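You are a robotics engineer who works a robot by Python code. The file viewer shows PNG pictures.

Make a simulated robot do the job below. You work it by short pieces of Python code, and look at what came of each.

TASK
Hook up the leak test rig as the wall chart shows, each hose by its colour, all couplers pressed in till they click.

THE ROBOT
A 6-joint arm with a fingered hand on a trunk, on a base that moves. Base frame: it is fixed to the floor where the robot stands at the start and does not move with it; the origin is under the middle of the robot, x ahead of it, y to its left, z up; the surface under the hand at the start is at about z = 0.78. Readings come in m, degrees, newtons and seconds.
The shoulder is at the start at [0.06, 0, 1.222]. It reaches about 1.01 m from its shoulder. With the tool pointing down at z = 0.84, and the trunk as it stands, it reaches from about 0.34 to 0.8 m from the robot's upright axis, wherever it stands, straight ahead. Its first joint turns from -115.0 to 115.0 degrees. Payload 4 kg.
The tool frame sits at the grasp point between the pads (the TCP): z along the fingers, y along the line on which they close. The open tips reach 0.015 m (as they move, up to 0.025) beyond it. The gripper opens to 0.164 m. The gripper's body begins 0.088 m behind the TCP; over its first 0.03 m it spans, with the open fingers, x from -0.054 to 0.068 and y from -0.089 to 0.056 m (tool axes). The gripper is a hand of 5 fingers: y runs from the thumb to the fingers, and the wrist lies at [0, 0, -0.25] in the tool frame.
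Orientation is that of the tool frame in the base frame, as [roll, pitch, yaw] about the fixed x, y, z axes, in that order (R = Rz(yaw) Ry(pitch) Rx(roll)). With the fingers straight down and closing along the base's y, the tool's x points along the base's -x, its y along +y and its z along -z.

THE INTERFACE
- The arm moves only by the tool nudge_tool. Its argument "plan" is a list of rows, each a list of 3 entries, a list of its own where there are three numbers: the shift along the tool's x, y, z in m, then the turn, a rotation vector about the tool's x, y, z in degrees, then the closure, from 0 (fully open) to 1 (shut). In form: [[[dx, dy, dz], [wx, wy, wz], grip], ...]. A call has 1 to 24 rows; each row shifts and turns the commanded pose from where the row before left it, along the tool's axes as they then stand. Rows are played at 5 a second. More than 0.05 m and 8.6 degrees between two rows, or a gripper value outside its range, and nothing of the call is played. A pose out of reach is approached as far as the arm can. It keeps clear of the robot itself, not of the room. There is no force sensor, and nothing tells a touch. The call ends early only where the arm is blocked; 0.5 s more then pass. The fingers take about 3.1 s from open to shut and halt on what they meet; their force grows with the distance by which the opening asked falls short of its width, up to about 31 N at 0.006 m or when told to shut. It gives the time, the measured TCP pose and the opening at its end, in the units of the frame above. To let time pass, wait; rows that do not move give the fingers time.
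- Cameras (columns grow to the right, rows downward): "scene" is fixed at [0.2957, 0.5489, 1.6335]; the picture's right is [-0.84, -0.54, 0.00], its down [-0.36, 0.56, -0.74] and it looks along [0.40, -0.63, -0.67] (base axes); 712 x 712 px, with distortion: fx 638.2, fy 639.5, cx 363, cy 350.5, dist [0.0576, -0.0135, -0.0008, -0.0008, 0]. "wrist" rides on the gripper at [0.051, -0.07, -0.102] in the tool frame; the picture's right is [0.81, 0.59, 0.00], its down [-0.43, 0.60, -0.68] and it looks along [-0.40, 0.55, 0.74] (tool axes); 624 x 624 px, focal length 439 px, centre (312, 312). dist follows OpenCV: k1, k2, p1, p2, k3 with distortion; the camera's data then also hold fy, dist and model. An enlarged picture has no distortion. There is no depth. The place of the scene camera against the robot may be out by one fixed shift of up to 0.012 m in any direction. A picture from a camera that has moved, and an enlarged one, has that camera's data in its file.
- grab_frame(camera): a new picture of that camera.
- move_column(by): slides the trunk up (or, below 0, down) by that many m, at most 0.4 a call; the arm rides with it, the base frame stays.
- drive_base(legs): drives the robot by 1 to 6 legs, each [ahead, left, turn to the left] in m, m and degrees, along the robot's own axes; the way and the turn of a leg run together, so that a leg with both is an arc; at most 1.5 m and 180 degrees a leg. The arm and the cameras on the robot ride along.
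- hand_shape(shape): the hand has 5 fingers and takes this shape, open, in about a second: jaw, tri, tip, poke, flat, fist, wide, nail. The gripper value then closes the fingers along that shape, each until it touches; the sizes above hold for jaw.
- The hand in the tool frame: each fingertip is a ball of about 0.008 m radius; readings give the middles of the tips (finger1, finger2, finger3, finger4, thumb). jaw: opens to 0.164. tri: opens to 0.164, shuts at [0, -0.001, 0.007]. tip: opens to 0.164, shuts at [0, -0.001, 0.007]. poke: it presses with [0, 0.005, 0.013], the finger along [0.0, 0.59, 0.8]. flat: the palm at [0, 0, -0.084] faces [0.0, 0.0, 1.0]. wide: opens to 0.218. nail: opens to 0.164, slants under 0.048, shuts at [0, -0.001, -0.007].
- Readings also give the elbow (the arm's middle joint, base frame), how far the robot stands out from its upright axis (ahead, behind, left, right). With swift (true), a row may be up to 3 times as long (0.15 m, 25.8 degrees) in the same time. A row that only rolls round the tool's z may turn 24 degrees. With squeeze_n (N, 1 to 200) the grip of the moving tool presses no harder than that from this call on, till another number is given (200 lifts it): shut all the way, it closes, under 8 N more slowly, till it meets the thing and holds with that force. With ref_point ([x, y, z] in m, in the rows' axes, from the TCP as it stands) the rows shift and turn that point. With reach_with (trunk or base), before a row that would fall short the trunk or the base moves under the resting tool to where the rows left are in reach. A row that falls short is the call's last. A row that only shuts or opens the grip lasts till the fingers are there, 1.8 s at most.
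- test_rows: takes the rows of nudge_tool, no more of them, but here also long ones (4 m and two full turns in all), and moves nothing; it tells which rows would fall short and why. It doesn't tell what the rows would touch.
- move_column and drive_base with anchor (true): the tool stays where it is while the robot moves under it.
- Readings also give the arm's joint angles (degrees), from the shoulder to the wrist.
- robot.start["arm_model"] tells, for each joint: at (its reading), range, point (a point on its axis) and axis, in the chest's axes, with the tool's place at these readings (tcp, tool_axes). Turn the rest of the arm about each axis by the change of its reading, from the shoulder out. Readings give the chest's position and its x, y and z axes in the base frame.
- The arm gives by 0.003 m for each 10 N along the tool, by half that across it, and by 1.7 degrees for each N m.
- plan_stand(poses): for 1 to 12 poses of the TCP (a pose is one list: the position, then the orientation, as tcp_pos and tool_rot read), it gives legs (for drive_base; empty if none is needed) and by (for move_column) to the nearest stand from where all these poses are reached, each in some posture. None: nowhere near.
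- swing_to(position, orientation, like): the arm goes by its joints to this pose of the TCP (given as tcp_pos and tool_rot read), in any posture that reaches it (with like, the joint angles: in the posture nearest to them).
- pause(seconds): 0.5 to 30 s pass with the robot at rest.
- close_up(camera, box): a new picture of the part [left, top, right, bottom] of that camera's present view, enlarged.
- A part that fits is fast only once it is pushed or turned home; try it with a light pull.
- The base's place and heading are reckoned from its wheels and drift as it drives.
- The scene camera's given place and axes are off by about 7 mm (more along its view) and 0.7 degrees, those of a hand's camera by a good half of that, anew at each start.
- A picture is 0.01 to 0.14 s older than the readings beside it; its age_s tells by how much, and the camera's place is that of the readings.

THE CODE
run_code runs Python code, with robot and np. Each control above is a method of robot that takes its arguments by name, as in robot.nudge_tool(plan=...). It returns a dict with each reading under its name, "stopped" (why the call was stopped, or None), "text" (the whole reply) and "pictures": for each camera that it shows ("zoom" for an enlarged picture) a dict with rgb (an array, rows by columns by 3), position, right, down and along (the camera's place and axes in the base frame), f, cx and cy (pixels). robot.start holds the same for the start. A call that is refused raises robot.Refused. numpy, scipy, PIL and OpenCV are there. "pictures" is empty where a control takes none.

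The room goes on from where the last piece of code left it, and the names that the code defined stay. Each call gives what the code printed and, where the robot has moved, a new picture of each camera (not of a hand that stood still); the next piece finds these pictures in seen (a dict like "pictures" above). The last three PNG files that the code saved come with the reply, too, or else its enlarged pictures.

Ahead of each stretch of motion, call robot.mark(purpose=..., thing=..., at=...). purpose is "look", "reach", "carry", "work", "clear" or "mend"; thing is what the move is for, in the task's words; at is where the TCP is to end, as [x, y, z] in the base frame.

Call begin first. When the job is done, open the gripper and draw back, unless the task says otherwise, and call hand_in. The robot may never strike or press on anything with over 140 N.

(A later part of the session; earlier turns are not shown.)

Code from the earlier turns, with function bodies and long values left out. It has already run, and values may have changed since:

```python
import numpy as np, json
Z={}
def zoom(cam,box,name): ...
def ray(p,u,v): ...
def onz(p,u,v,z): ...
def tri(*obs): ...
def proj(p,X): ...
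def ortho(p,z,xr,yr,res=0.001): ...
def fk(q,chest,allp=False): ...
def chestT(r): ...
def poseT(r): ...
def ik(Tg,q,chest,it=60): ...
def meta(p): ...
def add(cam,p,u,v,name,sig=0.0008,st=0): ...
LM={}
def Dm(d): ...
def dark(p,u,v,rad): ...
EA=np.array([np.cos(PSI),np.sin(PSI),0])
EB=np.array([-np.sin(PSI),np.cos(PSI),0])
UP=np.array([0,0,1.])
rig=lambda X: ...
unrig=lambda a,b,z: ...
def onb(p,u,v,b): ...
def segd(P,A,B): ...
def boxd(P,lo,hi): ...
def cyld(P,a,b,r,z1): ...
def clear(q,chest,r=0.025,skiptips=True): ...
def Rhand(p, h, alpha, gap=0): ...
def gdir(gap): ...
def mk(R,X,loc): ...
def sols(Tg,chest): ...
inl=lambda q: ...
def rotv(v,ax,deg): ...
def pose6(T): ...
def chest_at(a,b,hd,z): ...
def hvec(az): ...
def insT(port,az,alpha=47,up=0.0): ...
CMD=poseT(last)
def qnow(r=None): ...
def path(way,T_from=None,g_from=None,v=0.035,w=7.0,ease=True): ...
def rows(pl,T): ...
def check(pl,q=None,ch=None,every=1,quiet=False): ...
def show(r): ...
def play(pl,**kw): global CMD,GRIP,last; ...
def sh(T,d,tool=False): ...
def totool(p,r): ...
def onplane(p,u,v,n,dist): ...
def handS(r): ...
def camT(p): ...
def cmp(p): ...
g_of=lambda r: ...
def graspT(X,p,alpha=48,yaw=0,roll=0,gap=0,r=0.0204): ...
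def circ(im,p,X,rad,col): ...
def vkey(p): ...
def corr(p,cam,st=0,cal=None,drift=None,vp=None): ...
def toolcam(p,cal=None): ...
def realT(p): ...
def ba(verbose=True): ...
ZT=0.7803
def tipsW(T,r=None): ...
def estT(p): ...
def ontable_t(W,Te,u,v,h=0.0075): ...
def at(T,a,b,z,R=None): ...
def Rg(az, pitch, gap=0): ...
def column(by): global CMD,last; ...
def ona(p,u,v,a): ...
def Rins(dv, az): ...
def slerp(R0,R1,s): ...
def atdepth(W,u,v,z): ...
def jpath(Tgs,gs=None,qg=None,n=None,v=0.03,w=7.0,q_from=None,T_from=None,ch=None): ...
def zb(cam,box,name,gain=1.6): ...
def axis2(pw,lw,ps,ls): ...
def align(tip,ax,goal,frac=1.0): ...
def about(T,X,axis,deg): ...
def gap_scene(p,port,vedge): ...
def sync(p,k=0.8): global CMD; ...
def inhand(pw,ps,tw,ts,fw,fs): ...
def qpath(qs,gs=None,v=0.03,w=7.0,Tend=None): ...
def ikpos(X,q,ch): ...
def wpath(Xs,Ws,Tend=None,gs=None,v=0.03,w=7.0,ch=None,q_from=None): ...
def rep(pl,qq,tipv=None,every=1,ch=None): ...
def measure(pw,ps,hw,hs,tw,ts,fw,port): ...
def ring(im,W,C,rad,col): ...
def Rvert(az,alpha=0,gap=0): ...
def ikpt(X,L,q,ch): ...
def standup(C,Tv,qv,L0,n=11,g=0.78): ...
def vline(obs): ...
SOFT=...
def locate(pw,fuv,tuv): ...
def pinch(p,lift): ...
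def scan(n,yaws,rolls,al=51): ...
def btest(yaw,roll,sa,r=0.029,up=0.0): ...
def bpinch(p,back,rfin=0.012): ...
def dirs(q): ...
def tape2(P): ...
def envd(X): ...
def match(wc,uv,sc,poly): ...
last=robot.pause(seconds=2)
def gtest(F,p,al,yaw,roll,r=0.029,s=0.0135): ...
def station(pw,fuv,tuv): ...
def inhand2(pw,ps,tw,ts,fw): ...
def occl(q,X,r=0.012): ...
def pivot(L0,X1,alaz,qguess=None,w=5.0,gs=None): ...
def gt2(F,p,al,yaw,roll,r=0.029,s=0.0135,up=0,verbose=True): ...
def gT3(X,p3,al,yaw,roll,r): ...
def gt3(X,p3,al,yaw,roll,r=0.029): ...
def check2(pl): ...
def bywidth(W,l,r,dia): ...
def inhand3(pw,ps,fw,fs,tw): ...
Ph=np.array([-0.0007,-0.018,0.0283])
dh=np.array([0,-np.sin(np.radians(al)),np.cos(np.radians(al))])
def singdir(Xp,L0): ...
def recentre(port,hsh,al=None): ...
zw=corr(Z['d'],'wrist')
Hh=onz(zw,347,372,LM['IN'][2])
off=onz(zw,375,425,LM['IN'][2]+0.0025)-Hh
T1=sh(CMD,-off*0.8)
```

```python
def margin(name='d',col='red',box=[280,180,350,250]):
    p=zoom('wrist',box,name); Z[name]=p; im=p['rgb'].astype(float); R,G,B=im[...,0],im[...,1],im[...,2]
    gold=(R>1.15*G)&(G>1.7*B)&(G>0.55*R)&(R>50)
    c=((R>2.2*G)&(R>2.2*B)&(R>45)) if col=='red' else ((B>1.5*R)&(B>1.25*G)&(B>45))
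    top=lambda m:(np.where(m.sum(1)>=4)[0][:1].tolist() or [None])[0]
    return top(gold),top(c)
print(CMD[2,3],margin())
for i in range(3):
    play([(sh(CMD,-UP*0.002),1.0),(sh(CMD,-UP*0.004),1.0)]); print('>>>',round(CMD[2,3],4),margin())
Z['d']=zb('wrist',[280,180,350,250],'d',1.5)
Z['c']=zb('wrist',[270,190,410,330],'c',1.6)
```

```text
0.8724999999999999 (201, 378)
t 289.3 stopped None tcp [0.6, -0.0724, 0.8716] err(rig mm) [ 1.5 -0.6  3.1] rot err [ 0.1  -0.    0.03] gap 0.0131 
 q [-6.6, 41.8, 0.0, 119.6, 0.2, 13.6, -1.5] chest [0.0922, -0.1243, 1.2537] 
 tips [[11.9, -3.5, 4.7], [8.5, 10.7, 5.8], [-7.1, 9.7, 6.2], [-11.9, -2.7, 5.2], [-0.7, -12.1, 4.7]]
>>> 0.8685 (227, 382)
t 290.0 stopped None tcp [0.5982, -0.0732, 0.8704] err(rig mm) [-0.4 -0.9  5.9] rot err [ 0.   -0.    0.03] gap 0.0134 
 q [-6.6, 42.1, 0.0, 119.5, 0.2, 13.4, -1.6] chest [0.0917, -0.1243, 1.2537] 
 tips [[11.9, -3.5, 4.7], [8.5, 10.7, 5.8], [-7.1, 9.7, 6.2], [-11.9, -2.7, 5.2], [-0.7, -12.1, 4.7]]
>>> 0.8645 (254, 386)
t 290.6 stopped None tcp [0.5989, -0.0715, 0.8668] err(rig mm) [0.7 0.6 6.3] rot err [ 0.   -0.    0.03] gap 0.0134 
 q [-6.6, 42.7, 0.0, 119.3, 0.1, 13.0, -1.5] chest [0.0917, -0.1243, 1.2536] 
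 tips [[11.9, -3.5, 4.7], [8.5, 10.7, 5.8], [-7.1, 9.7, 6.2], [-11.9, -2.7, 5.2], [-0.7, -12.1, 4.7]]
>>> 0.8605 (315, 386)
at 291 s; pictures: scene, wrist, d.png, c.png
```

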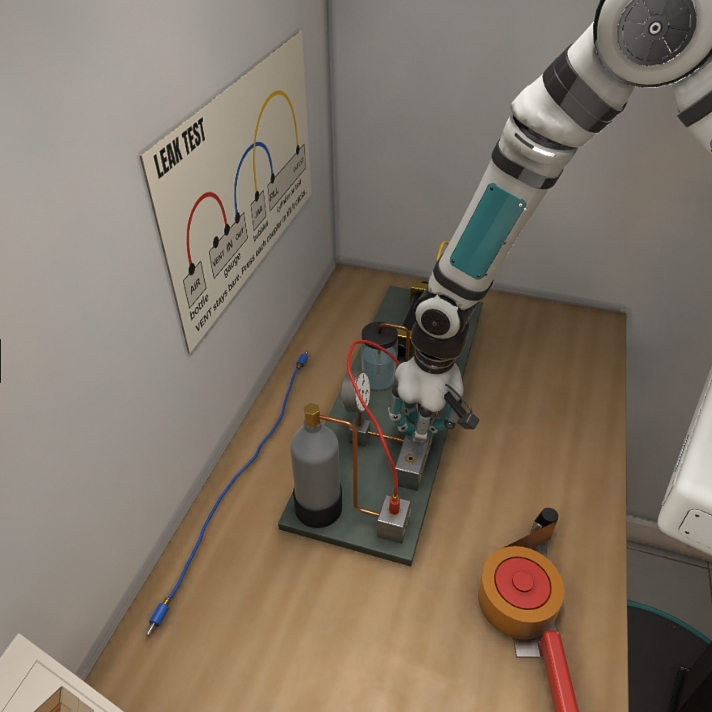

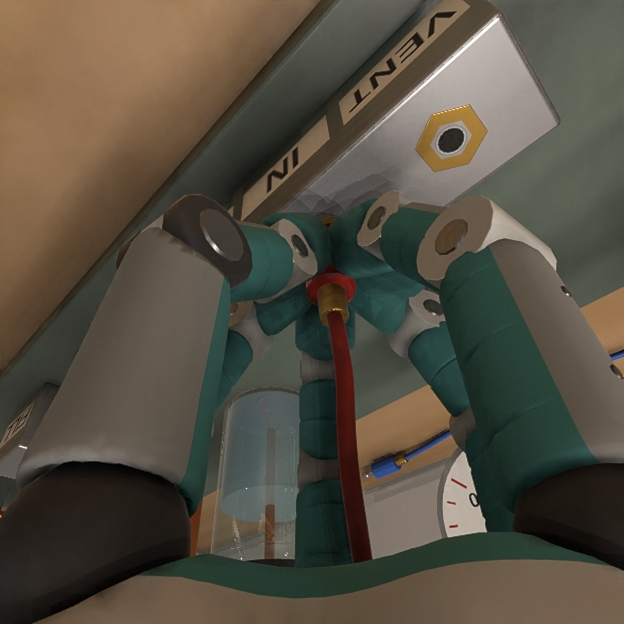

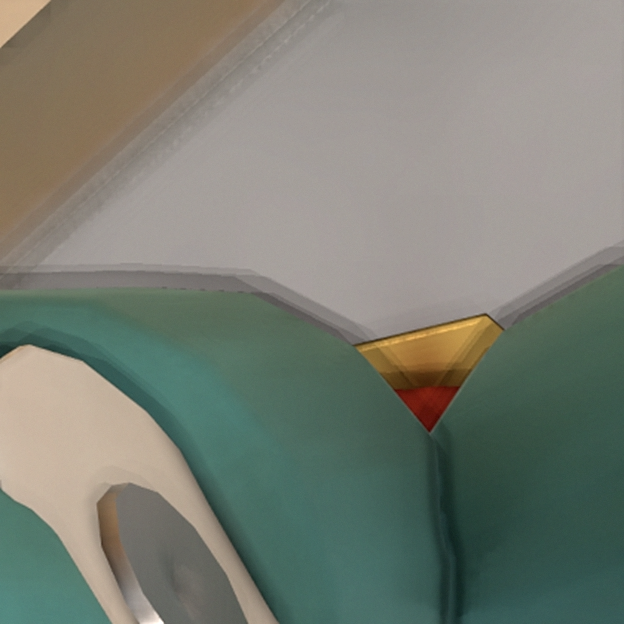

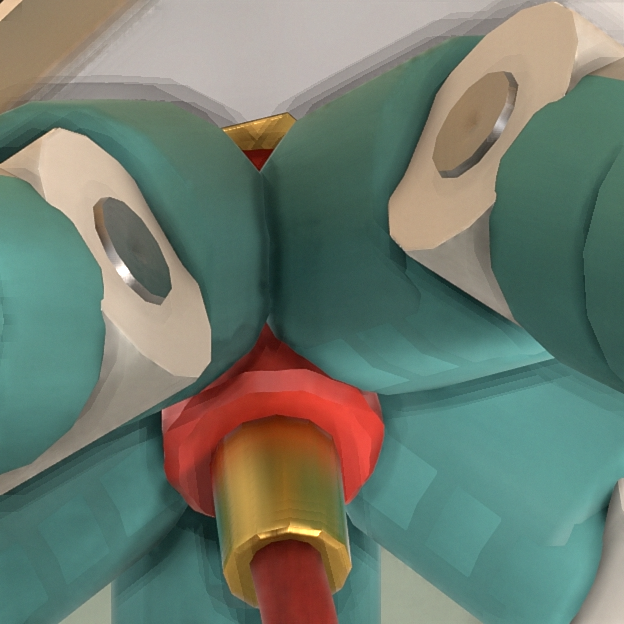

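```python
for i in range(2):
    play([(sh(CMD,-UP*0.0015),1.0),(sh(CMD,-UP*0.003),1.0)]); print('>>>',round(CMD[2,3],4),margin())
Z['d']=zb('wrist',[280,180,350,250],'d',1.5)
Z['c']=zb('wrist',[270,190,410,330],'c',1.6)
```

```text
t 291.2 stopped None tcp [0.5989, -0.0715, 0.8665] err(rig mm) [0.7 0.6 9. ] rot err [-0.1  -0.1   0.02] gap 0.0135 
 q [-6.6, 42.8, 0.0, 119.2, 0.1, 12.9, -1.5] chest [0.0899, -0.1247, 1.2547] 
 tips [[11.9, -3.5, 4.7], [7.5, 9.8, 5.2], [-6.9, 10.2, 4.7], [-11.9, -2.7, 5.2], [-0.7, -12.1, 4.7]]
>>> 0.8575 (320, 389)
t 291.7 stopped None tcp [0.5988, -0.0714, 0.8663] err(rig mm) [ 0.6  0.7 11.8] rot err [-0.2  -0.11  0.12] gap 0.0137 
 q [-6.6, 42.9, 0.0, 119.1, 0.1, 12.8, -1.5] chest [0.0894, -0.1248, 1.2547] 
 tips [[11.9, -3.5, 4.7], [7.5, 9.8, 5.2], [-6.9, 10.2, 4.7], [-11.9, -2.7, 5.2], [-0.7, -12.1, 4.7]]
>>> 0.8545 (325, 394)
at 292 s; pictures: scene, wrist, d.png, c.png
```

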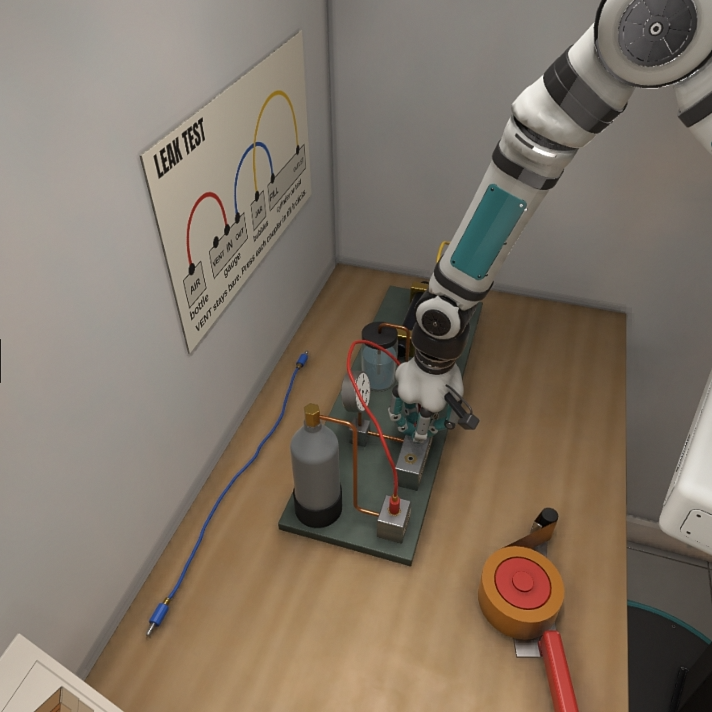

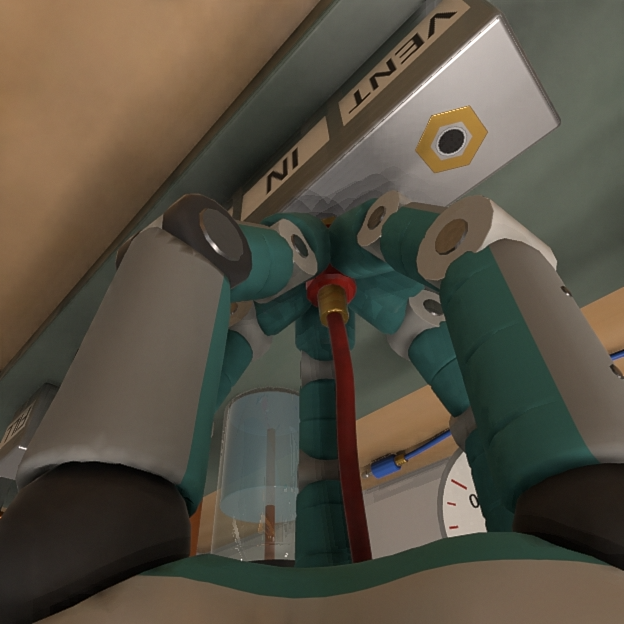

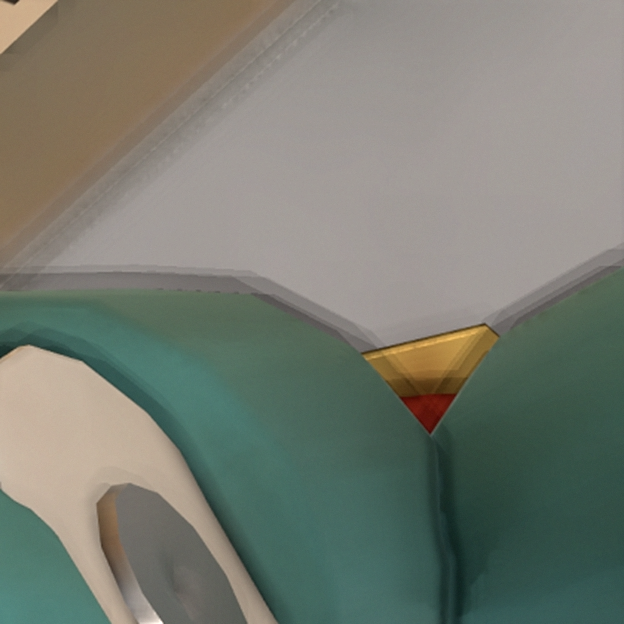

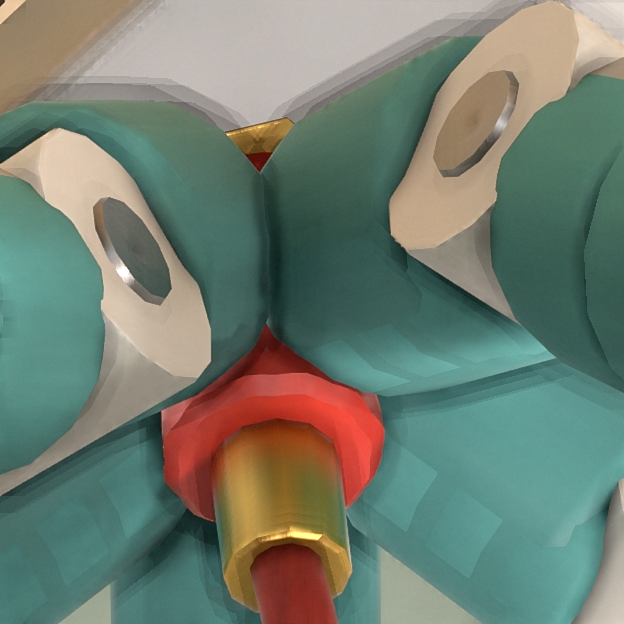

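```python
Tc=CMD.copy()
play([(sh(Tc,UP*d),1.0) for d in (0.004,0.009,0.0125)]); print('>>>',round(CMD[2,3],4),margin())
play([(sh(CMD,UP*0.002),1.0)]); print('>>>',round(CMD[2,3],4),margin())
Z['d']=zb('wrist',[280,180,350,250],'d',1.5)
```

```text
t 293.0 stopped None tcp [0.5986, -0.0715, 0.867] err(rig mm) [0.4 0.7 0. ] rot err [ 0.1  -0.2   0.02] gap 0.0137 
 q [-6.6, 42.4, 0.0, 119.6, 0.1, 12.9, -1.4] chest [0.0916, -0.1254, 1.2541] 
 tips [[11.9, -3.5, 4.7], [7.5, 9.8, 5.2], [-6.9, 10.2, 4.7], [-11.9, -2.7, 5.2], [-0.7, -12.1, 4.7]]
>>> 0.867 (319, 385)
t 293.4 stopped None tcp [0.5994, -0.0726, 0.8673] err(rig mm) [ 0.9 -0.6 -1.7] rot err [ 0.   -0.2   0.01] gap 0.0136 
 q [-6.6, 42.3, 0.0, 119.8, 0.1, 12.8, -1.5] chest [0.0921, -0.1252, 1.254] 
 tips [[11.9, -3.5, 4.7], [8.3, 9.8, 6.4], [-7.6, 10.1, 4.9], [-11.9, -2.7, 5.2], [-0.7, -12.1, 4.7]]
>>> 0.869 (320, 385)
at 293 s; pictures: scene, wrist, d.png
```

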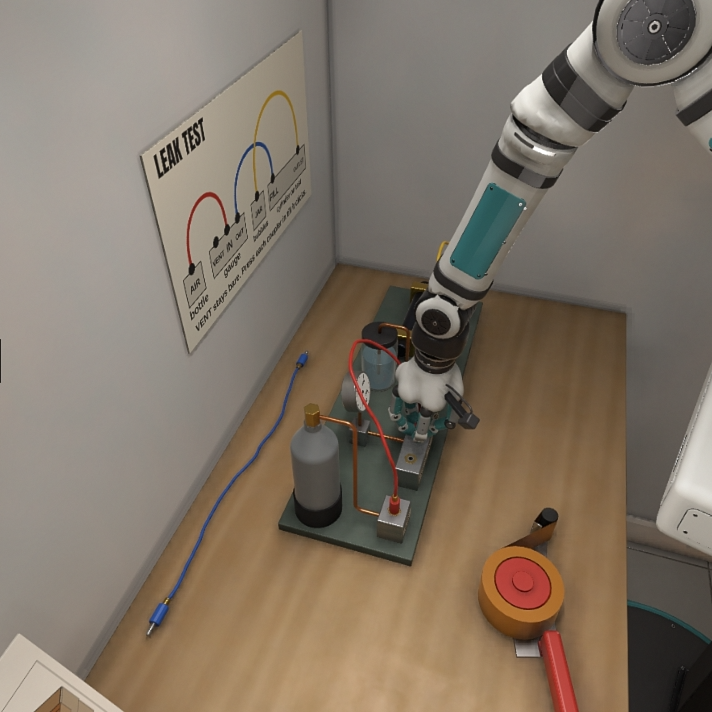

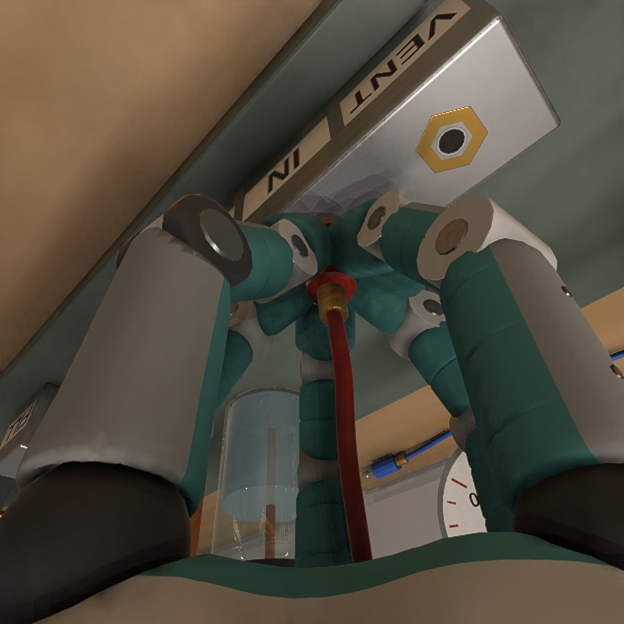

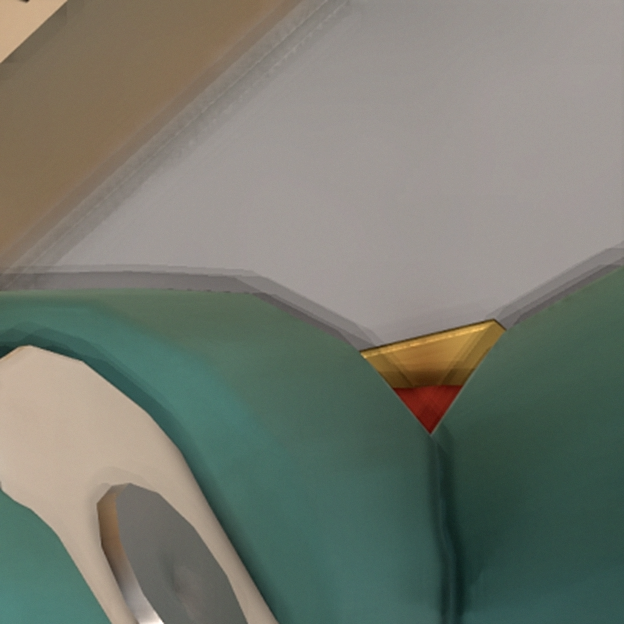

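```python
Z['a']=zb('scene',[270,335,330,395],'a',1.5)
Z['b']=zb('scene',[125,585,185,645],'b',1.5)
ch=chestT(last)
for X in [(0.48,-0.30,1.42),(0.47,-0.20,1.39),(0.47,-0.25,1.30),(0.47,-0.33,1.2),(0.48,-0.42,1.1)]:
    for az,pt in [(20,0),(20,20),(35,10),(35,25),(10,35),(0,45)]:
        T=at(CMD,*X,Rg(az,pt)); q,e=ik(T,[-20,-10,135,-95,70,-55],ch,100); print(X,az,pt,np.round(q).astype(int),'' if inl(q) and e<1e-3 else 'NO')
```

```text
(0.48, -0.3, 1.42) 20 0 [-35 -16 139 -91  89 -58] NO
(0.48, -0.3, 1.42) 20 20 [-32 -22 130 -72  80 -74] NO
(0.48, -0.3, 1.42) 35 10 [-32 -32 143 -87  69 -71] NO
(0.48, -0.3, 1.42) 35 25 [-27 -33 135 -68  64 -89] NO
(0.48, -0.3, 1.42) 10 35 [-27 -17 118 -55  84 -80] NO
(0.48, -0.3, 1.42) 0 45 [-22 -12 109 -45  89 -81] NO
(0.47, -0.2, 1.39) 20 0 [-52  -7 135 -80 102 -51] NO
(0.47, -0.2, 1.39) 20 20 [-49 -14 129 -66  93 -63] NO
(0.47, -0.2, 1.39) 35 10 [-53 -23 141 -80  87 -61] NO
(0.47, -0.2, 1.39) 35 25 [-49 -26 135 -67  80 -74] NO
(0.47, -0.2, 1.39) 10 35 [-43 -12 118 -52  94 -67] NO
(0.47, -0.2, 1.39) 0 45 [-37  -9 111 -42  96 -67] NO
(0.47, -0.25, 1.3) 20 0 [-44   1 143 -83  95 -35] NO
(0.47, -0.25, 1.3) 20 20 [-42 -11 140 -71  82 -52] NO
(0.47, -0.25, 1.3) 35 10 [-44 -17 152 -88  78 -46] NO
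(0.47, -0.25, 1.3) 35 25 [-39 -25 147 -74  67 -63] NO
(0.47, -0.25, 1.3) 10 35 [-35 -11 130 -55  81 -61] NO
(0.47, -0.25, 1.3) 0 45 [-30  -8 123 -44  82 -63] NO
(0.47, -0.33, 1.2) 20 0 [-30  17 148 -96  88 -15] NO
(0.47, -0.33, 1.2) 20 20 [-27   0 148 -87  68 -34] NO
(0.47, -0.33, 1.2) 35 10 [ -25    0  159 -111   72  -20] NO
(0.47, -0.33, 1.2) 35 25 [-21 -13 156 -98  52 -41] NO
(0.47, -0.33, 1.2) 10 35 [-22  -3 140 -66  63 -51] 
(0.47, -0.33, 1.2) 0 45 [-18  -2 132 -52  64 -58] 
(0.48, -0.42, 1.1) 20 0 [ -12   39  142 -114   90    1] NO
(0.48, -0.42, 1.1) 20 20 [  -9   21  146 -112   64  -13] 
(0.48, -0.42, 1.1) 35 10 [  -2   28  153 -139   80    0] NO
(0.48, -0.42, 1.1) 35 25 [   1   13  153 -136   55  -10] NO
(0.48, -0.42, 1.1) 10 35 [ -7  14 139 -89  51 -33] 
(0.48, -0.42, 1.1) 0 45 [ -4  13 132 -68  48 -48]
at 293 s; pictures: a.png, b.png
```

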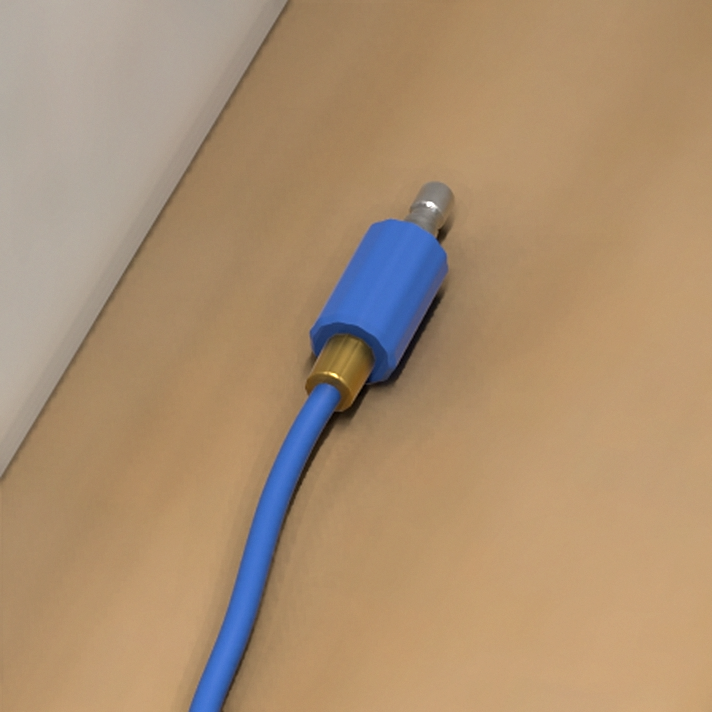

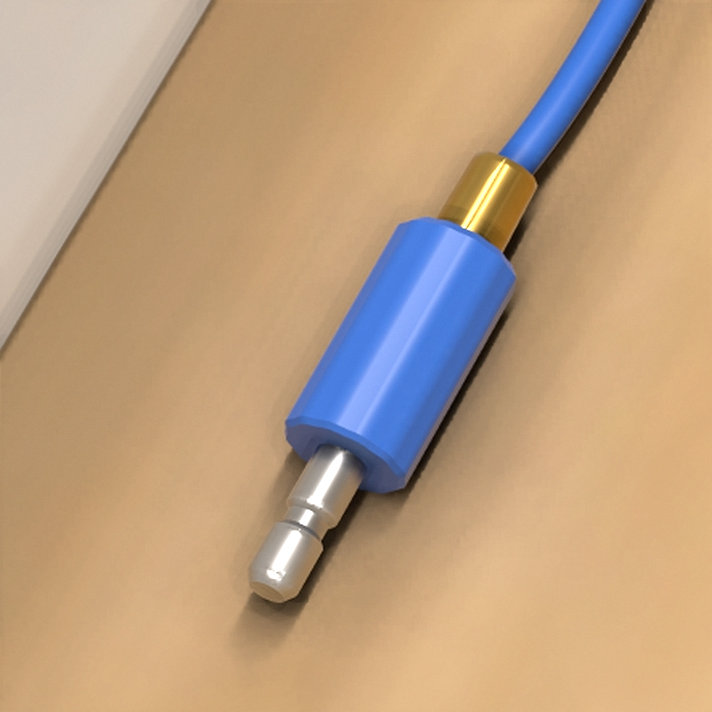

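```python
za=corr(Z['a'],'scene'); zb_=corr(Z['b'],'scene'); h=ZT+0.0075
FR=onz(za,329,392,h); PR=onz(za,438,192,h); print('right',rig(FR),rig(PR),np.linalg.norm(PR-FR))
FL=onz(zb_,507,170,h); PL=onz(zb_,268,590,h); print('left',rig(FL),rig(PL),np.linalg.norm(PL-FL))
ch0=chestT(last)
for da,db in [(-0.02,0.19),(-0.02,0.14)]:
    ch=sh(ch0,EA*da+EB*db); print('--- shift',da,db)
    for az in (-45,-28,-10,10):
        T=mk(Rins(dh,az),LM['FILL']+UP*0.0,Ph); print('FILL',az,[(np.round(q).astype(int).tolist(),bool(inl(q))) for q in sols(T,ch)],clear(sols(T,ch)[0],ch,0.012),occl(sols(T,ch)[0],LM['FILL']))
    for az in (-45,-28,0,30):
        T=mk(Rvert(az,5),LM['FILL']+UP*0.03,np.array([0,0,0.0065])); print('FILL up',az,[(np.round(q).astype(int).tolist(),bool(inl(q))) for q in sols(T,ch)],clear(sols(T,ch)[0],ch,0.012))
    for az in (-10,5,20):
        T=mk(Rins(dh,az),LM['OUT']+UP*0.0,Ph); print('OUT',az,[(np.round(q).astype(int).tolist(),bool(inl(q))) for q in sols(T,ch)],occl(sols(T,ch)[0],LM['OUT']))
    for az in (0,20,40):
        T=mk(Rvert(az,5),LM['OUT']+UP*0.03,np.array([0,0,0.0065])); print('OUT up',az,[(np.round(q).astype(int).tolist(),bool(inl(q))) for q in sols(T,ch)])
ch=ch0
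```

```text
right [ 0.8277 -0.3812  0.7878] [ 0.8281 -0.4329  0.7878] 0.05166072718260355
left [0.8275 0.1077 0.7878] [0.828  0.1597 0.7878] 0.052005827231414045
--- shift -0.02 0.19
FILL -45 [([47, 92, 27, 47, 84, -124], False), ([47, 92, 27, -133, -84, 56], False)] (0.047, 'cyl', 'f') (0.0123, 0)
FILL -28 [([48, 77, 59, 59, 64, -129], True), ([48, 77, 59, -121, -64, 51], True)] (0.049, 'cyl', 'f') (0.0091, 0)
FILL -10 [([48, 68, 78, 77, 49, -135], True), ([48, 68, 78, -103, -49, 45], True)] (0.05, 'yellow', 'f') (0.0056, 0)
FILL 10 [([44, 62, 93, 106, 38, -148], True), ([44, 62, 93, -74, -38, 32], True)] (0.039, 'yellow', 'f') (0.0024, 0)
FILL up -45 [([33, 69, 59, 6, 53, -98], True), ([33, 69, 59, -174, -53, 82], False)] (-0.002, 'yellow', 'link')
FILL up -28 [([33, 68, 61, 6, 50, -81], True), ([33, 68, 61, -174, -50, 99], False)] (0.001, 'yellow', 'link')
FILL up 0 [([33, 66, 65, 5, 46, -52], True), ([33, 66, 65, -175, -46, 128], False)] (0.003, 'yellow', 'link')
FILL up 30 [([32, 65, 67, 2, 44, -19], True), ([32, 65, 67, -178, -44, 161], False)] (0.001, 'yellow', 'link')
OUT -10 [([36, 56, 112, 107, 46, -165], True), ([36, 56, 112, -73, -46, 15], True)] (0.003, 0)
OUT 5 [([32, 54, 119, 132, 45, -173], False), ([32, 54, 119, -48, -45, 7], True)] (0.0001, 0)
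OUT 20 [([25, 53, 124, 158, 47, -178], False), ([25, 53, 124, -22, -47, 2], True)] (-0.0015, 0)
OUT up 0 [([19, 50, 98, 6, 28, -41], True), ([19, 50, 98, -174, -28, 139], False)]
OUT up 20 [([18, 50, 99, 3, 27, -17], True), ([18, 50, 99, -177, -27, 163], False)]
OUT up 40 [([18, 50, 99, -1, 27, 7], True)]
--- shift -0.02 0.14
FILL -45 [([46, 79, 53, 50, 74, -133], True), ([46, 79, 53, -130, -74, 47], True)] (0.047, 'cyl', 'f') (0.0123, 0)
FILL -28 [([46, 70, 73, 63, 59, -136], True), ([46, 70, 73, -117, -59, 44], True)] (0.049, 'cyl', 'f') (0.0091, 0)
FILL -10 [([45, 64, 89, 84, 47, -143], True), ([45, 64, 89, -96, -47, 37], True)] (0.05, 'yellow', 'f') (0.0056, 0)
FILL 10 [([41, 59, 101, 116, 39, -157], True), ([41, 59, 101, -64, -39, 23], True)] (0.039, 'yellow', 'f') (0.0024, 0)
FILL up -45 [([30, 63, 71, 7, 46, -96], True), ([30, 63, 71, -173, -46, 84], False)] (-0.002, 'yellow', 'link')
FILL up -28 [([30, 62, 73, 7, 44, -79], True), ([30, 62, 73, -173, -44, 101], False)] (0.001, 'yellow', 'link')
FILL up 0 [([30, 60, 76, 6, 40, -50], True), ([30, 60, 76, -174, -40, 130], False)] (0.003, 'yellow', 'link')
FILL up 30 [([29, 60, 77, 2, 38, -16], True), ([29, 60, 77, -178, -38, 164], False)] (0.001, 'yellow', 'link')
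OUT -10 [([32, 54, 119, 116, 47, -171], False), ([32, 54, 119, -64, -47, 9], True)] (0.003, 0)
OUT 5 [([27, 53, 125, 141, 48, -178], False), ([27, 53, 125, -39, -48, 2], True)] (0.0001, 0)
OUT 20 [([19, 52, 128, -15, -51, 0], True), ([19, 52, 128, 165, 51, 180], False)] (-0.0015, 0)
OUT up 0 [([15, 47, 104, 6, 25, -36], True), ([15, 47, 104, -174, -25, 144], False)]
OUT up 20 [([14, 47, 104, 2, 24, -12], True)]
OUT up 40 [([13, 47, 104, -2, 24, 13], True)]
at 293 s; pictures: none, as the robot has not moved
```

```python
Tc=sh(CMD,-UP*0.0015); G1=g_of(0.029)
Ta=sh(Tc,UP*0.03-EA*0.004); Tb=at(Tc,0.505,-0.245,0.95); Td=at(Tc,0.505,-0.30,1.10,Rvert(-25,0)); 
robot.mark(purpose='clear',thing='red coupler in IN',at=np.round(Td[:3,3],3).tolist())
pl=[(Tc,0.93),(Tc,0.83),(Tc,G1)]+path([(Ta,G1),(Tb,G1),(Td,G1)],T_from=Tc,g_from=G1,v=0.025,w=7)
q,w_=check(pl,every=2)
if all(inl(ik(T,q,ch)[0]) for T,g in pl[-6:]):
    play(pl)
    Z['a']=zb('scene',[330,300,550,520],'a',1.3)
```

```text
0 [ 0.555 -0.236  0.867] [ -7  42 120   1  13  -2]   (0.037, 'gauge', 'f')
2 [ 0.555 -0.236  0.867] [ -7  42 120   1  13  -2]   (0.034, 'gauge', 'f')
4 [ 0.549 -0.236  0.902] [ -7  37 122   1  16  -2]   (0.04, 'gauge', 'f')
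6 [ 0.512 -0.241  0.936] [ -5  28 130   1  17  -4]   (0.08, 'gauge', 'f')
8 [ 0.502 -0.254  0.975] [ -3  22 131   2  23 -13]   (0.1, 'yellow', 'f')
10 [ 0.5   -0.269  1.017] [  0  16 130   1  31 -25]   (0.107, 'yellow', 'f')
12 [ 0.501 -0.286  1.063] [  2  12 127   1  40 -36]   (0.117, 'yellow', 'f')
14 [ 0.505 -0.3    1.1  ] [  3   9 124   0  47 -44]   (0.127, 'yellow', 'f')
t 298.0 stopped None tcp [0.5681, -0.1475, 1.1003] err(rig mm) [-0.3  0.5  0.3] rot err [0.2  0.1  0.33] gap 0.0415 
 q [3.2, 9.1, 0.0, 123.6, -0.1, 47.4, -43.9] chest [0.0915, -0.1248, 1.2544] 
 tips [[27.5, -8.4, 6.8], [17.0, 22.9, 6.3], [-17.3, 23.3, 6.4], [-27.9, -9.2, 7.0], [0.2, -29.4, 6.4]]
at 298 s; pictures: scene, wrist, a.png
```

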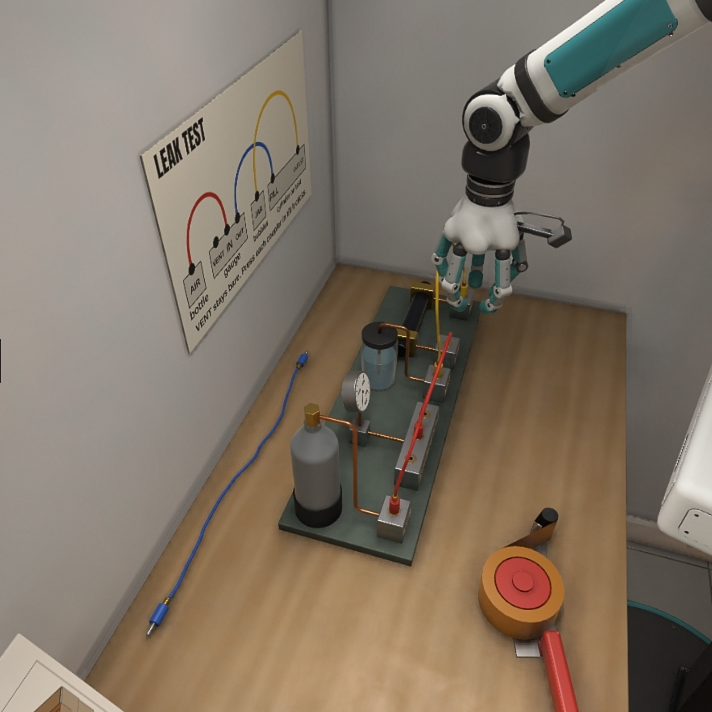

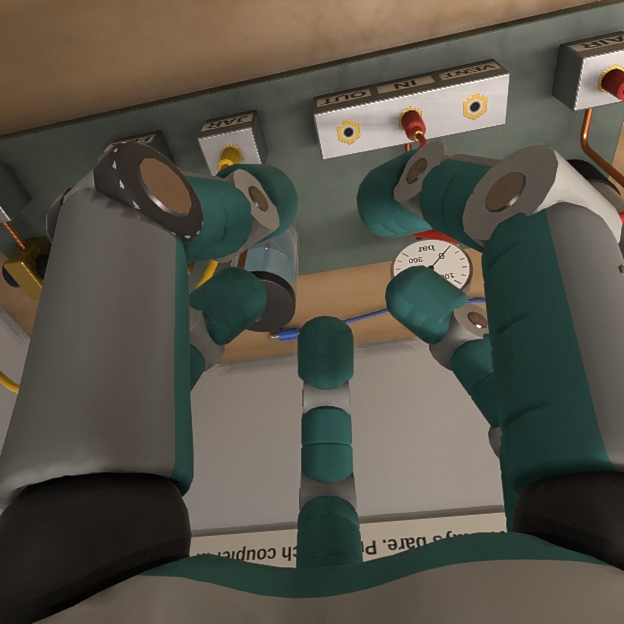

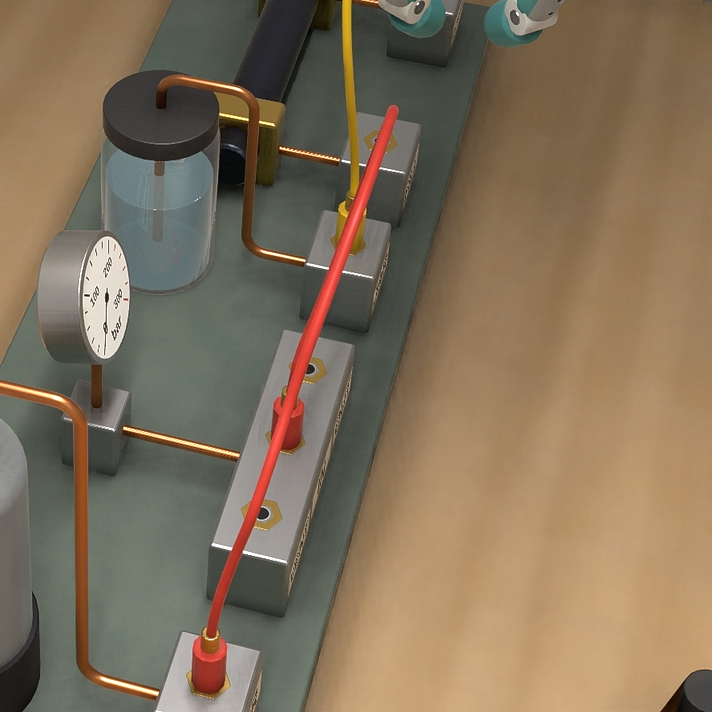

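```python
sync(seen['wrist'],0.6); ch=chestT(last)
SOFT['red']=[(0.556,-0.0856,0.85),(0.553,-0.088,0.93),(0.543,-0.10,1.02),(0.535,-0.135,1.08),(0.535,-0.19,1.08),(0.543,-0.225,1.02),(0.553,-0.234,0.93),(0.556,-0.236,0.85)]
F=FR.copy(); p=(PR-FR)/np.linalg.norm(PR-FR)
for yaw,roll,sa in [(0,12,0),(0,-12,0),(5,12,0),(0,10,0),(0,14,0),(0,6,-0.008),(0,0,-0.014),(0,0,-0.017),(4,0,-0.017)]: btest(yaw,roll,sa)
```

```text
0 12 0 [ -8.  85.  48. -57.  46. -53.] 0.0 {'jar': 0.021, 'wall': 0.0036, 'gauge': 0.0551, 'board': 0.0449} (0.004, 'wall', 'f')
0 -12 0 [ -9.  97.  21. -41.  73. -86.] 0.0484 {'jar': 0.031, 'wall': -0.003, 'gauge': 0.0824, 'board': 0.0273} (-0.003, 'wall', 'wrist')
5 12 0 [ -8.  83.  53. -61.  41. -53.] 0.0 {'jar': 0.0236, 'wall': 0.0037, 'gauge': 0.044, 'board': 0.0452} (0.004, 'wall', 'f')
0 10 0 [ -8.  87.  44. -54.  48. -57.] 0.0 {'jar': 0.0265, 'wall': 0.0011, 'gauge': 0.0622, 'board': 0.0474} (0.001, 'wall', 'f')
0 14 0 [ -8.  84.  51. -60.  44. -49.] 0.0 {'jar': 0.0156, 'wall': 0.0062, 'gauge': 0.048, 'board': 0.0424} (0.006, 'wall', 'f')
0 6 -0.008 [ -9.  88.  41. -51.  52. -63.] 0.0 {'jar': 0.0304, 'wall': 0.0042, 'gauge': 0.0688, 'board': 0.045} (0.004, 'wall', 'f')
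0 0 -0.014 [ -9.  94.  29. -46.  60. -73.] 0.0 {'jar': 0.0415, 'wall': 0.0032, 'gauge': 0.084, 'board': 0.043} (0.003, 'wall', 'f')
0 0 -0.017 [ -9.  93.  32. -47.  59. -72.] 0.0 {'jar': 0.0389, 'wall': 0.0063, 'gauge': 0.0811, 'board': 0.0401} (0.006, 'wall', 'f')
4 0 -0.017 [ -9.  89.  39. -49.  54. -71.] 0.0 {'jar': 0.04, 'wall': 0.0063, 'gauge': 0.0718, 'board': 0.0369} (0.006, 'wall', 'f')
at 298 s; pictures: none, as the robot has not moved
```

```python
Tland=btest(3,13,0.0)
Th=sh(Tland,UP*0.03-EA*0.004)
robot.mark(purpose='reach',thing='blue hose coupler',at=np.round(Tland[:3,3],3).tolist())
def mid(a,b,z,s): 
    T=at(CMD,a,b,z); T[:3,:3]=slerp(CMD[:3,:3],Th[:3,:3],s); return T
pl=jpath([mid(0.62,-0.33,1.125,0.35),mid(0.745,-0.38,1.05,0.75),mid(0.80,-0.40,0.94,0.95),Th],v=0.035,w=7)
q,w_=check(pl,every=1); print(len(pl),w_)
```

```text
3 13 0.0 [ -8.  83.  52. -61.  42. -51.] 0.0 {'jar': 0.0198, 'wall': 0.0049, 'gauge': 0.0449, 'board': 0.0438} (0.005, 'wall', 'f')
0 [ 0.519 -0.302  1.107] [  2  11 121  -2  49 -44]   (0.069, 'red', 'f')
1 [ 0.548 -0.308  1.118] [ -1  14 115  -7  51 -45]   (0.08, 'red', 'f')
2 [ 0.578 -0.315  1.124] [ -3  17 110 -12  53 -46]   (0.097, 'red', 'f')
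3 [ 0.61  -0.326  1.125] [ -4  21 104 -17  54 -47]   (0.113, 'yellow', 'f')
4 [ 0.642 -0.339  1.121] [ -5  25  99 -22  54 -48]   (0.105, 'yellow', 'f')
5 [ 0.671 -0.351  1.11 ] [ -6  30  95 -27  53 -50]   (0.103, 'yellow', 'f')
6 [ 0.699 -0.362  1.093] [ -7  35  91 -31  52 -52]   (0.109, 'yellow', 'f')
7 [ 0.724 -0.371  1.072] [ -7  40  87 -36  50 -53]   (0.096, 'wall', 'f')
8 [ 0.747 -0.381  1.048] [ -8  45  83 -41  49 -54]   (0.077, 'wall', 'f')
9 [ 0.766 -0.389  1.021] [ -8  50  80 -46  47 -54]   (0.058, 'wall', 'f')
10 [ 0.782 -0.395  0.991] [ -8  55  77 -51  45 -53]   (0.042, 'wall', 'f')
11 [ 0.795 -0.398  0.959] [ -8  59  73 -55  44 -52]   (0.029, 'wall', 'f')
12 [ 0.804 -0.401  0.925] [ -8  64  70 -57  43 -51]   (0.02, 'wall', 'f')
13 [ 0.812 -0.404  0.892] [ -8  70  65 -59  42 -51]   (0.017, 'wall', 'f')
14 [ 0.819 -0.408  0.858] [ -8  75  60 -61  42 -50]   (0.011, 'wall', 'f')
15 [ 0.82  -0.409  0.841] [ -8  78  58 -61  42 -50]   (0.009, 'wall', 'f')
16 (0.009, 'wall', 'f')
at 298 s; pictures: none, as the robot has not moved
```

```python
def armclear(q,key):
    T,pts,axs=fk(q,ch,True); fa=np.array([pts[4]-axs[3]*s for s in np.arange(0.0,0.42,0.02)]); return round(float((envd(fa)[key]-np.linspace(0.048,0.065,len(fa))).min()),3)
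print([armclear(ik(T,q,ch)[0],'red') for T,g in pl[-5:]+[(Tland,0)]])
play(pl)
Z['b']=zb('wrist',[220,150,460,390],'b')
Z['a']=zb('scene',[260,310,360,410],'a')
```

```text
[0.15, 0.13, 0.111, 0.09, 0.079, 0.058]
t 302.5 stopped None tcp [0.9014, -0.1641, 0.8408] err(rig mm) [ 0.   1.2 -0.4] rot err [ 0.01  0.19 -0.08] gap 0.0415 
 q [-8.0, 77.1, 0.0, 58.8, -61.6, 41.6, -49.5] chest [0.0927, -0.125, 1.254] 
 tips [[27.5, -8.4, 6.8], [17.0, 22.9, 6.3], [-17.3, 23.3, 6.4], [-27.9, -9.2, 7.0], [0.2, -29.4, 6.4]]
at 303 s; pictures: scene, wrist, b.png, a.png
```

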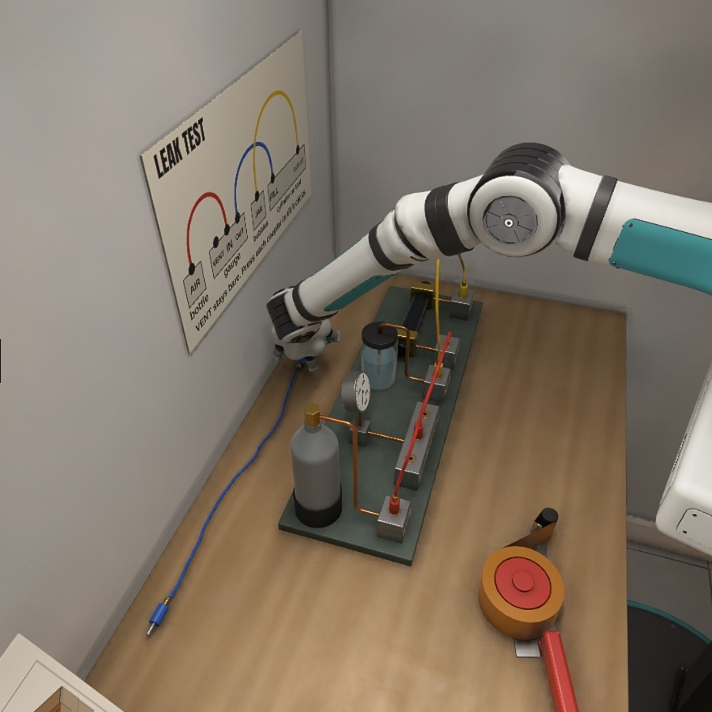

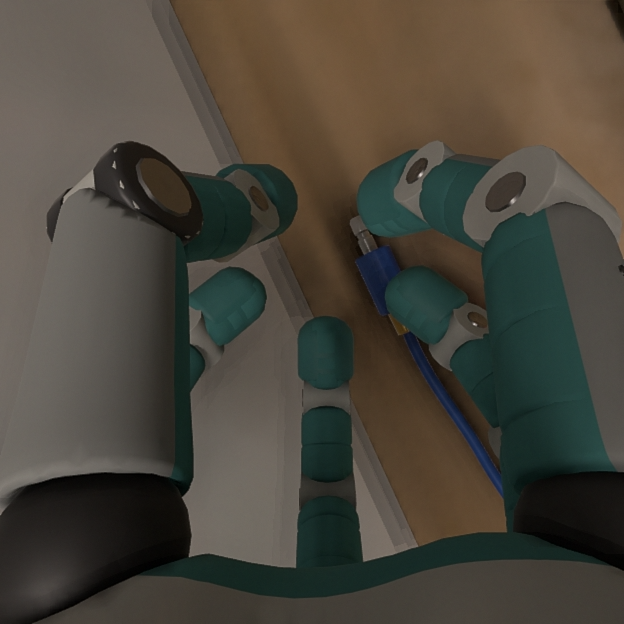

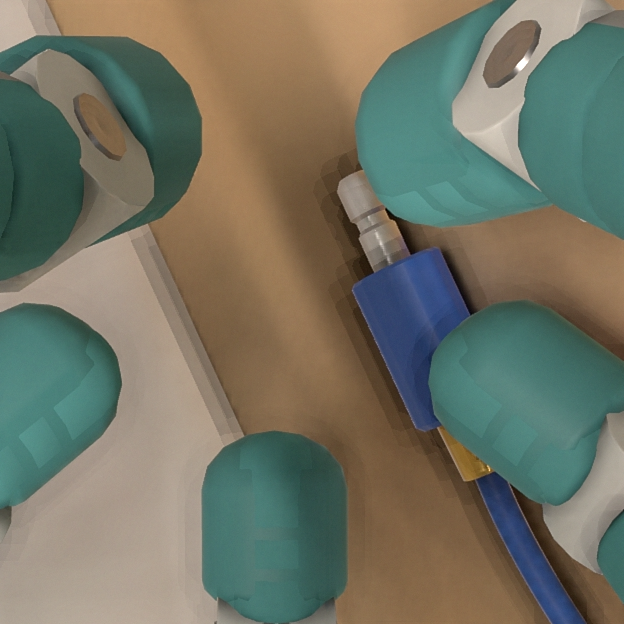

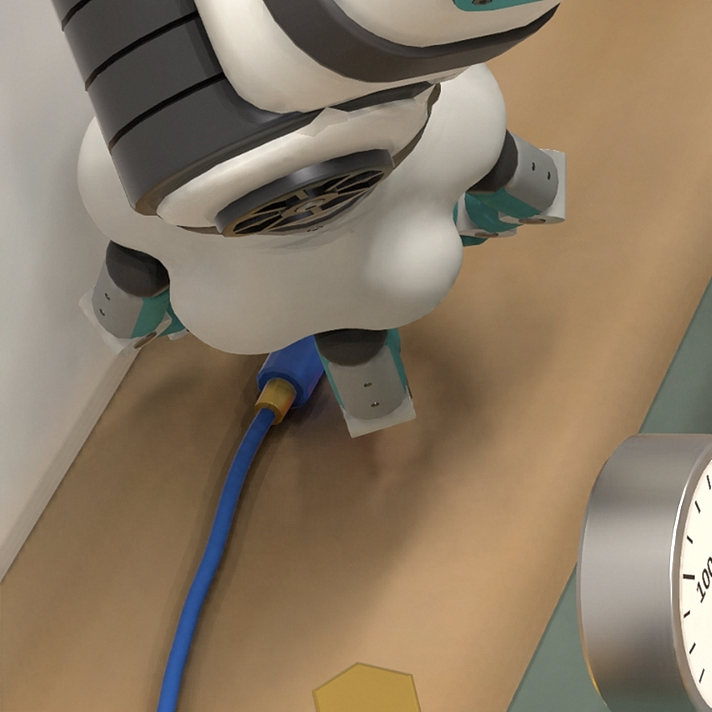

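```python
F,p=locate(Z['b'],(484,472),(352,179))
Tland=btest(2,13,0.0)
T2=btest(2,8,-0.007); T3=btest(2,3,-0.014); T4=btest(2,0,-0.0185)
pl=path([(Tland,G1)],v=0.01)+path([(T2,G1),(T3,G1),(T4,G1)],T_from=Tland,v=0.006,w=4)
q,w_=check(pl,every=2); print(w_)
if w_[0]>0.002:
    play(pl)
    Z['b']=zb('wrist',[220,150,460,390],'b',2.0)
    Z['a']=zb('scene',[260,310,360,410],'a')
```

```text
in tool [0.0015 0.0568 0.024 ] [0.0049 0.016  0.056 ] len 0.05192349239161245
[ 0.8287 -0.3795  0.7878] [-0.0061 -1.      0.    ]
2 13 0.0 [ -8.  84.  50. -59.  44. -51.] 0.0 {'jar': 0.0192, 'wall': 0.0041, 'gauge': 0.0497, 'board': 0.0442} (0.004, 'wall', 'f')
2 8 -0.007 [ -9.  86.  45. -54.  48. -59.] 0.0 {'jar': 0.0266, 'wall': 0.0048, 'gauge': 0.0609, 'board': 0.0454} (0.005, 'wall', 'f')
2 3 -0.014 [ -9.  89.  39. -50.  54. -67.] 0.0 {'jar': 0.0341, 'wall': 0.0058, 'gauge': 0.0717, 'board': 0.0415} (0.006, 'wall', 'f')
2 0 -0.0185 [ -9.  91.  35. -47.  58. -71.] 0.0 {'jar': 0.0383, 'wall': 0.0069, 'gauge': 0.0778, 'board': 0.0385} (0.007, 'wall', 'f')
0 [ 0.82  -0.409  0.837] [ -8  78  57 -61  42 -50]   (0.009, 'wall', 'f')
2 [ 0.823 -0.408  0.822] [ -8  81  54 -60  43 -50]   (0.006, 'wall', 'f')
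4 [ 0.825 -0.407  0.811] [ -8  84  51 -59  44 -50]   (0.004, 'wall', 'f')
6 [ 0.819 -0.407  0.81 ] [ -9  86  46 -54  48 -59]   (0.005, 'wall', 'f')
8 [ 0.812 -0.407  0.808] [ -9  89  38 -49  55 -68]   (0.006, 'wall', 'f')
9 [ 0.81  -0.407  0.808] [ -9  91  36 -48  57 -71]   (0.007, 'wall', 'f')
(0.004, 'wall', 'f')
t 305.0 stopped None tcp [0.8948, -0.1662, 0.8081] err(rig mm) [ 2.9 -1.   0.2] rot err [-0.   -0.31  0.1 ] gap 0.0415 
 q [-8.8, 90.3, 0.0, 36.2, -48.0, 56.8, -70.3] chest [0.0926, -0.125, 1.254] 
 tips [[27.5, -8.4, 6.8], [15.9, 21.9, 5.6], [-17.3, 23.3, 6.4], [-27.9, -9.2, 7.0], [0.2, -29.4, 6.4]]
at 305 s; pictures: scene, wrist, b.png, a.png
```

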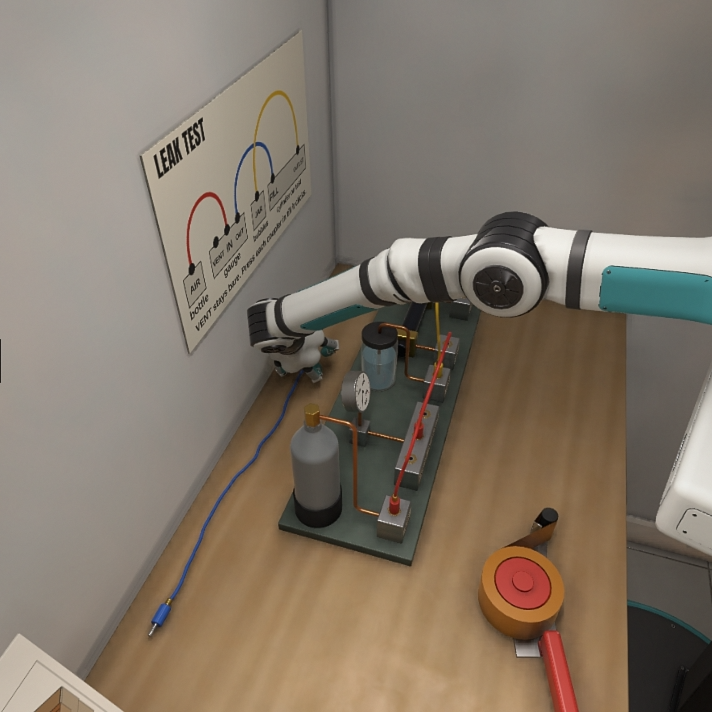

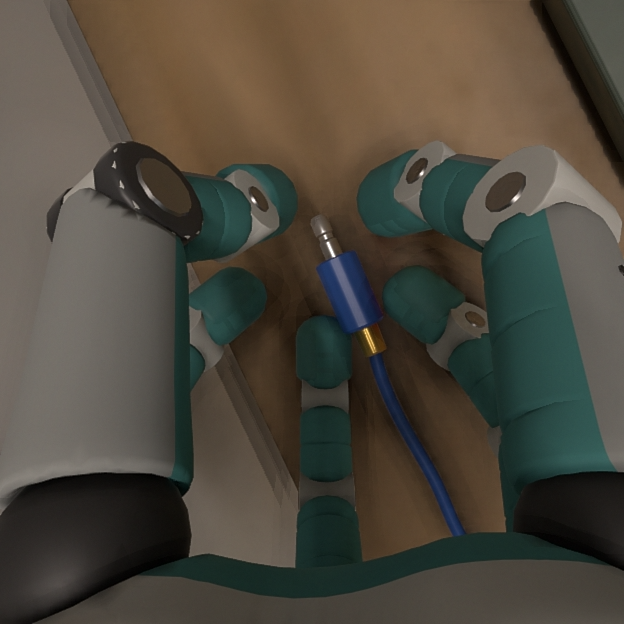

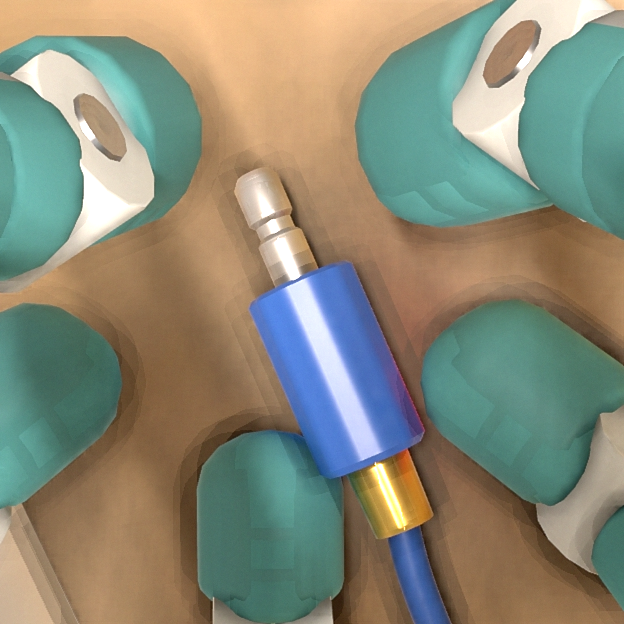

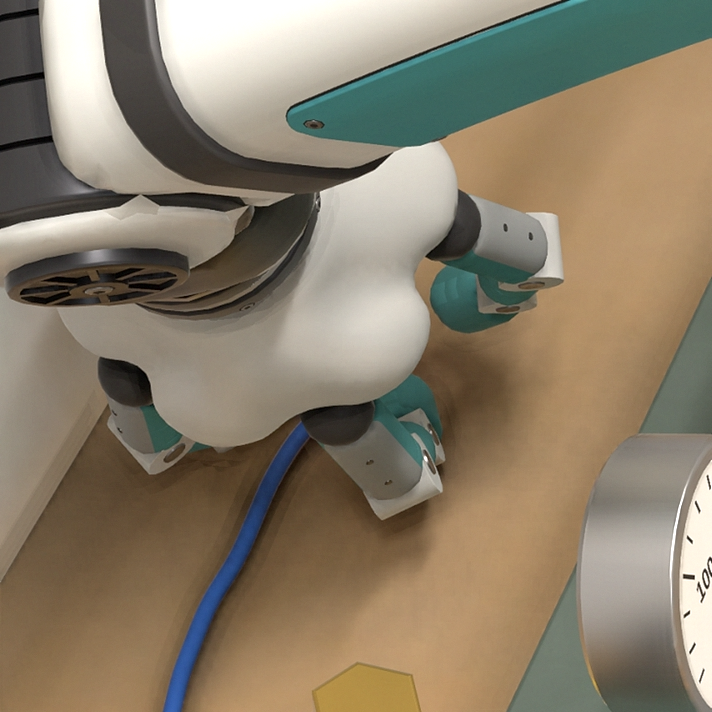

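```python
s=station(Z['b'],(402,521),(251,175)); cmp(Z['b'])
Wt=toolcam(Z['b']); Te=estT(Z['b'])
for l,r in [((251,307),(356,267)),((319,470),(425,432))]:
    Xt=bywidth(Wt,l,r,0.015); print(Xt,rig(Te[:3,:3]@Xt+Te[:3,3]))
print(tipsW(Te))
```

```text
F [-0.0033  0.0341 -0.0009] P [ 0.0004 -0.0059  0.0314] len 0.0516 s 0.0134 side 0.0026 below axis -0.0018
cam-derived err (rig mm) [1.7 0.5 0.5] [-0.07 -0.39  0.05]  fk err [ 1.6 -1.1  1.5]
[0.0004 0.006  0.0187] [ 0.8125 -0.4147  0.7902]
[-0.0017  0.0244  0.0037] [ 0.8138 -0.3909  0.7903]
[[ 0.7854 -0.4192  0.8083]
 [ 0.7964 -0.3946  0.7903]
 [ 0.8295 -0.3929  0.7889]
 [ 0.8408 -0.4182  0.809 ]
 [ 0.8131 -0.4345  0.822 ]]
at 305 s; pictures: none, as the robot has not moved
```

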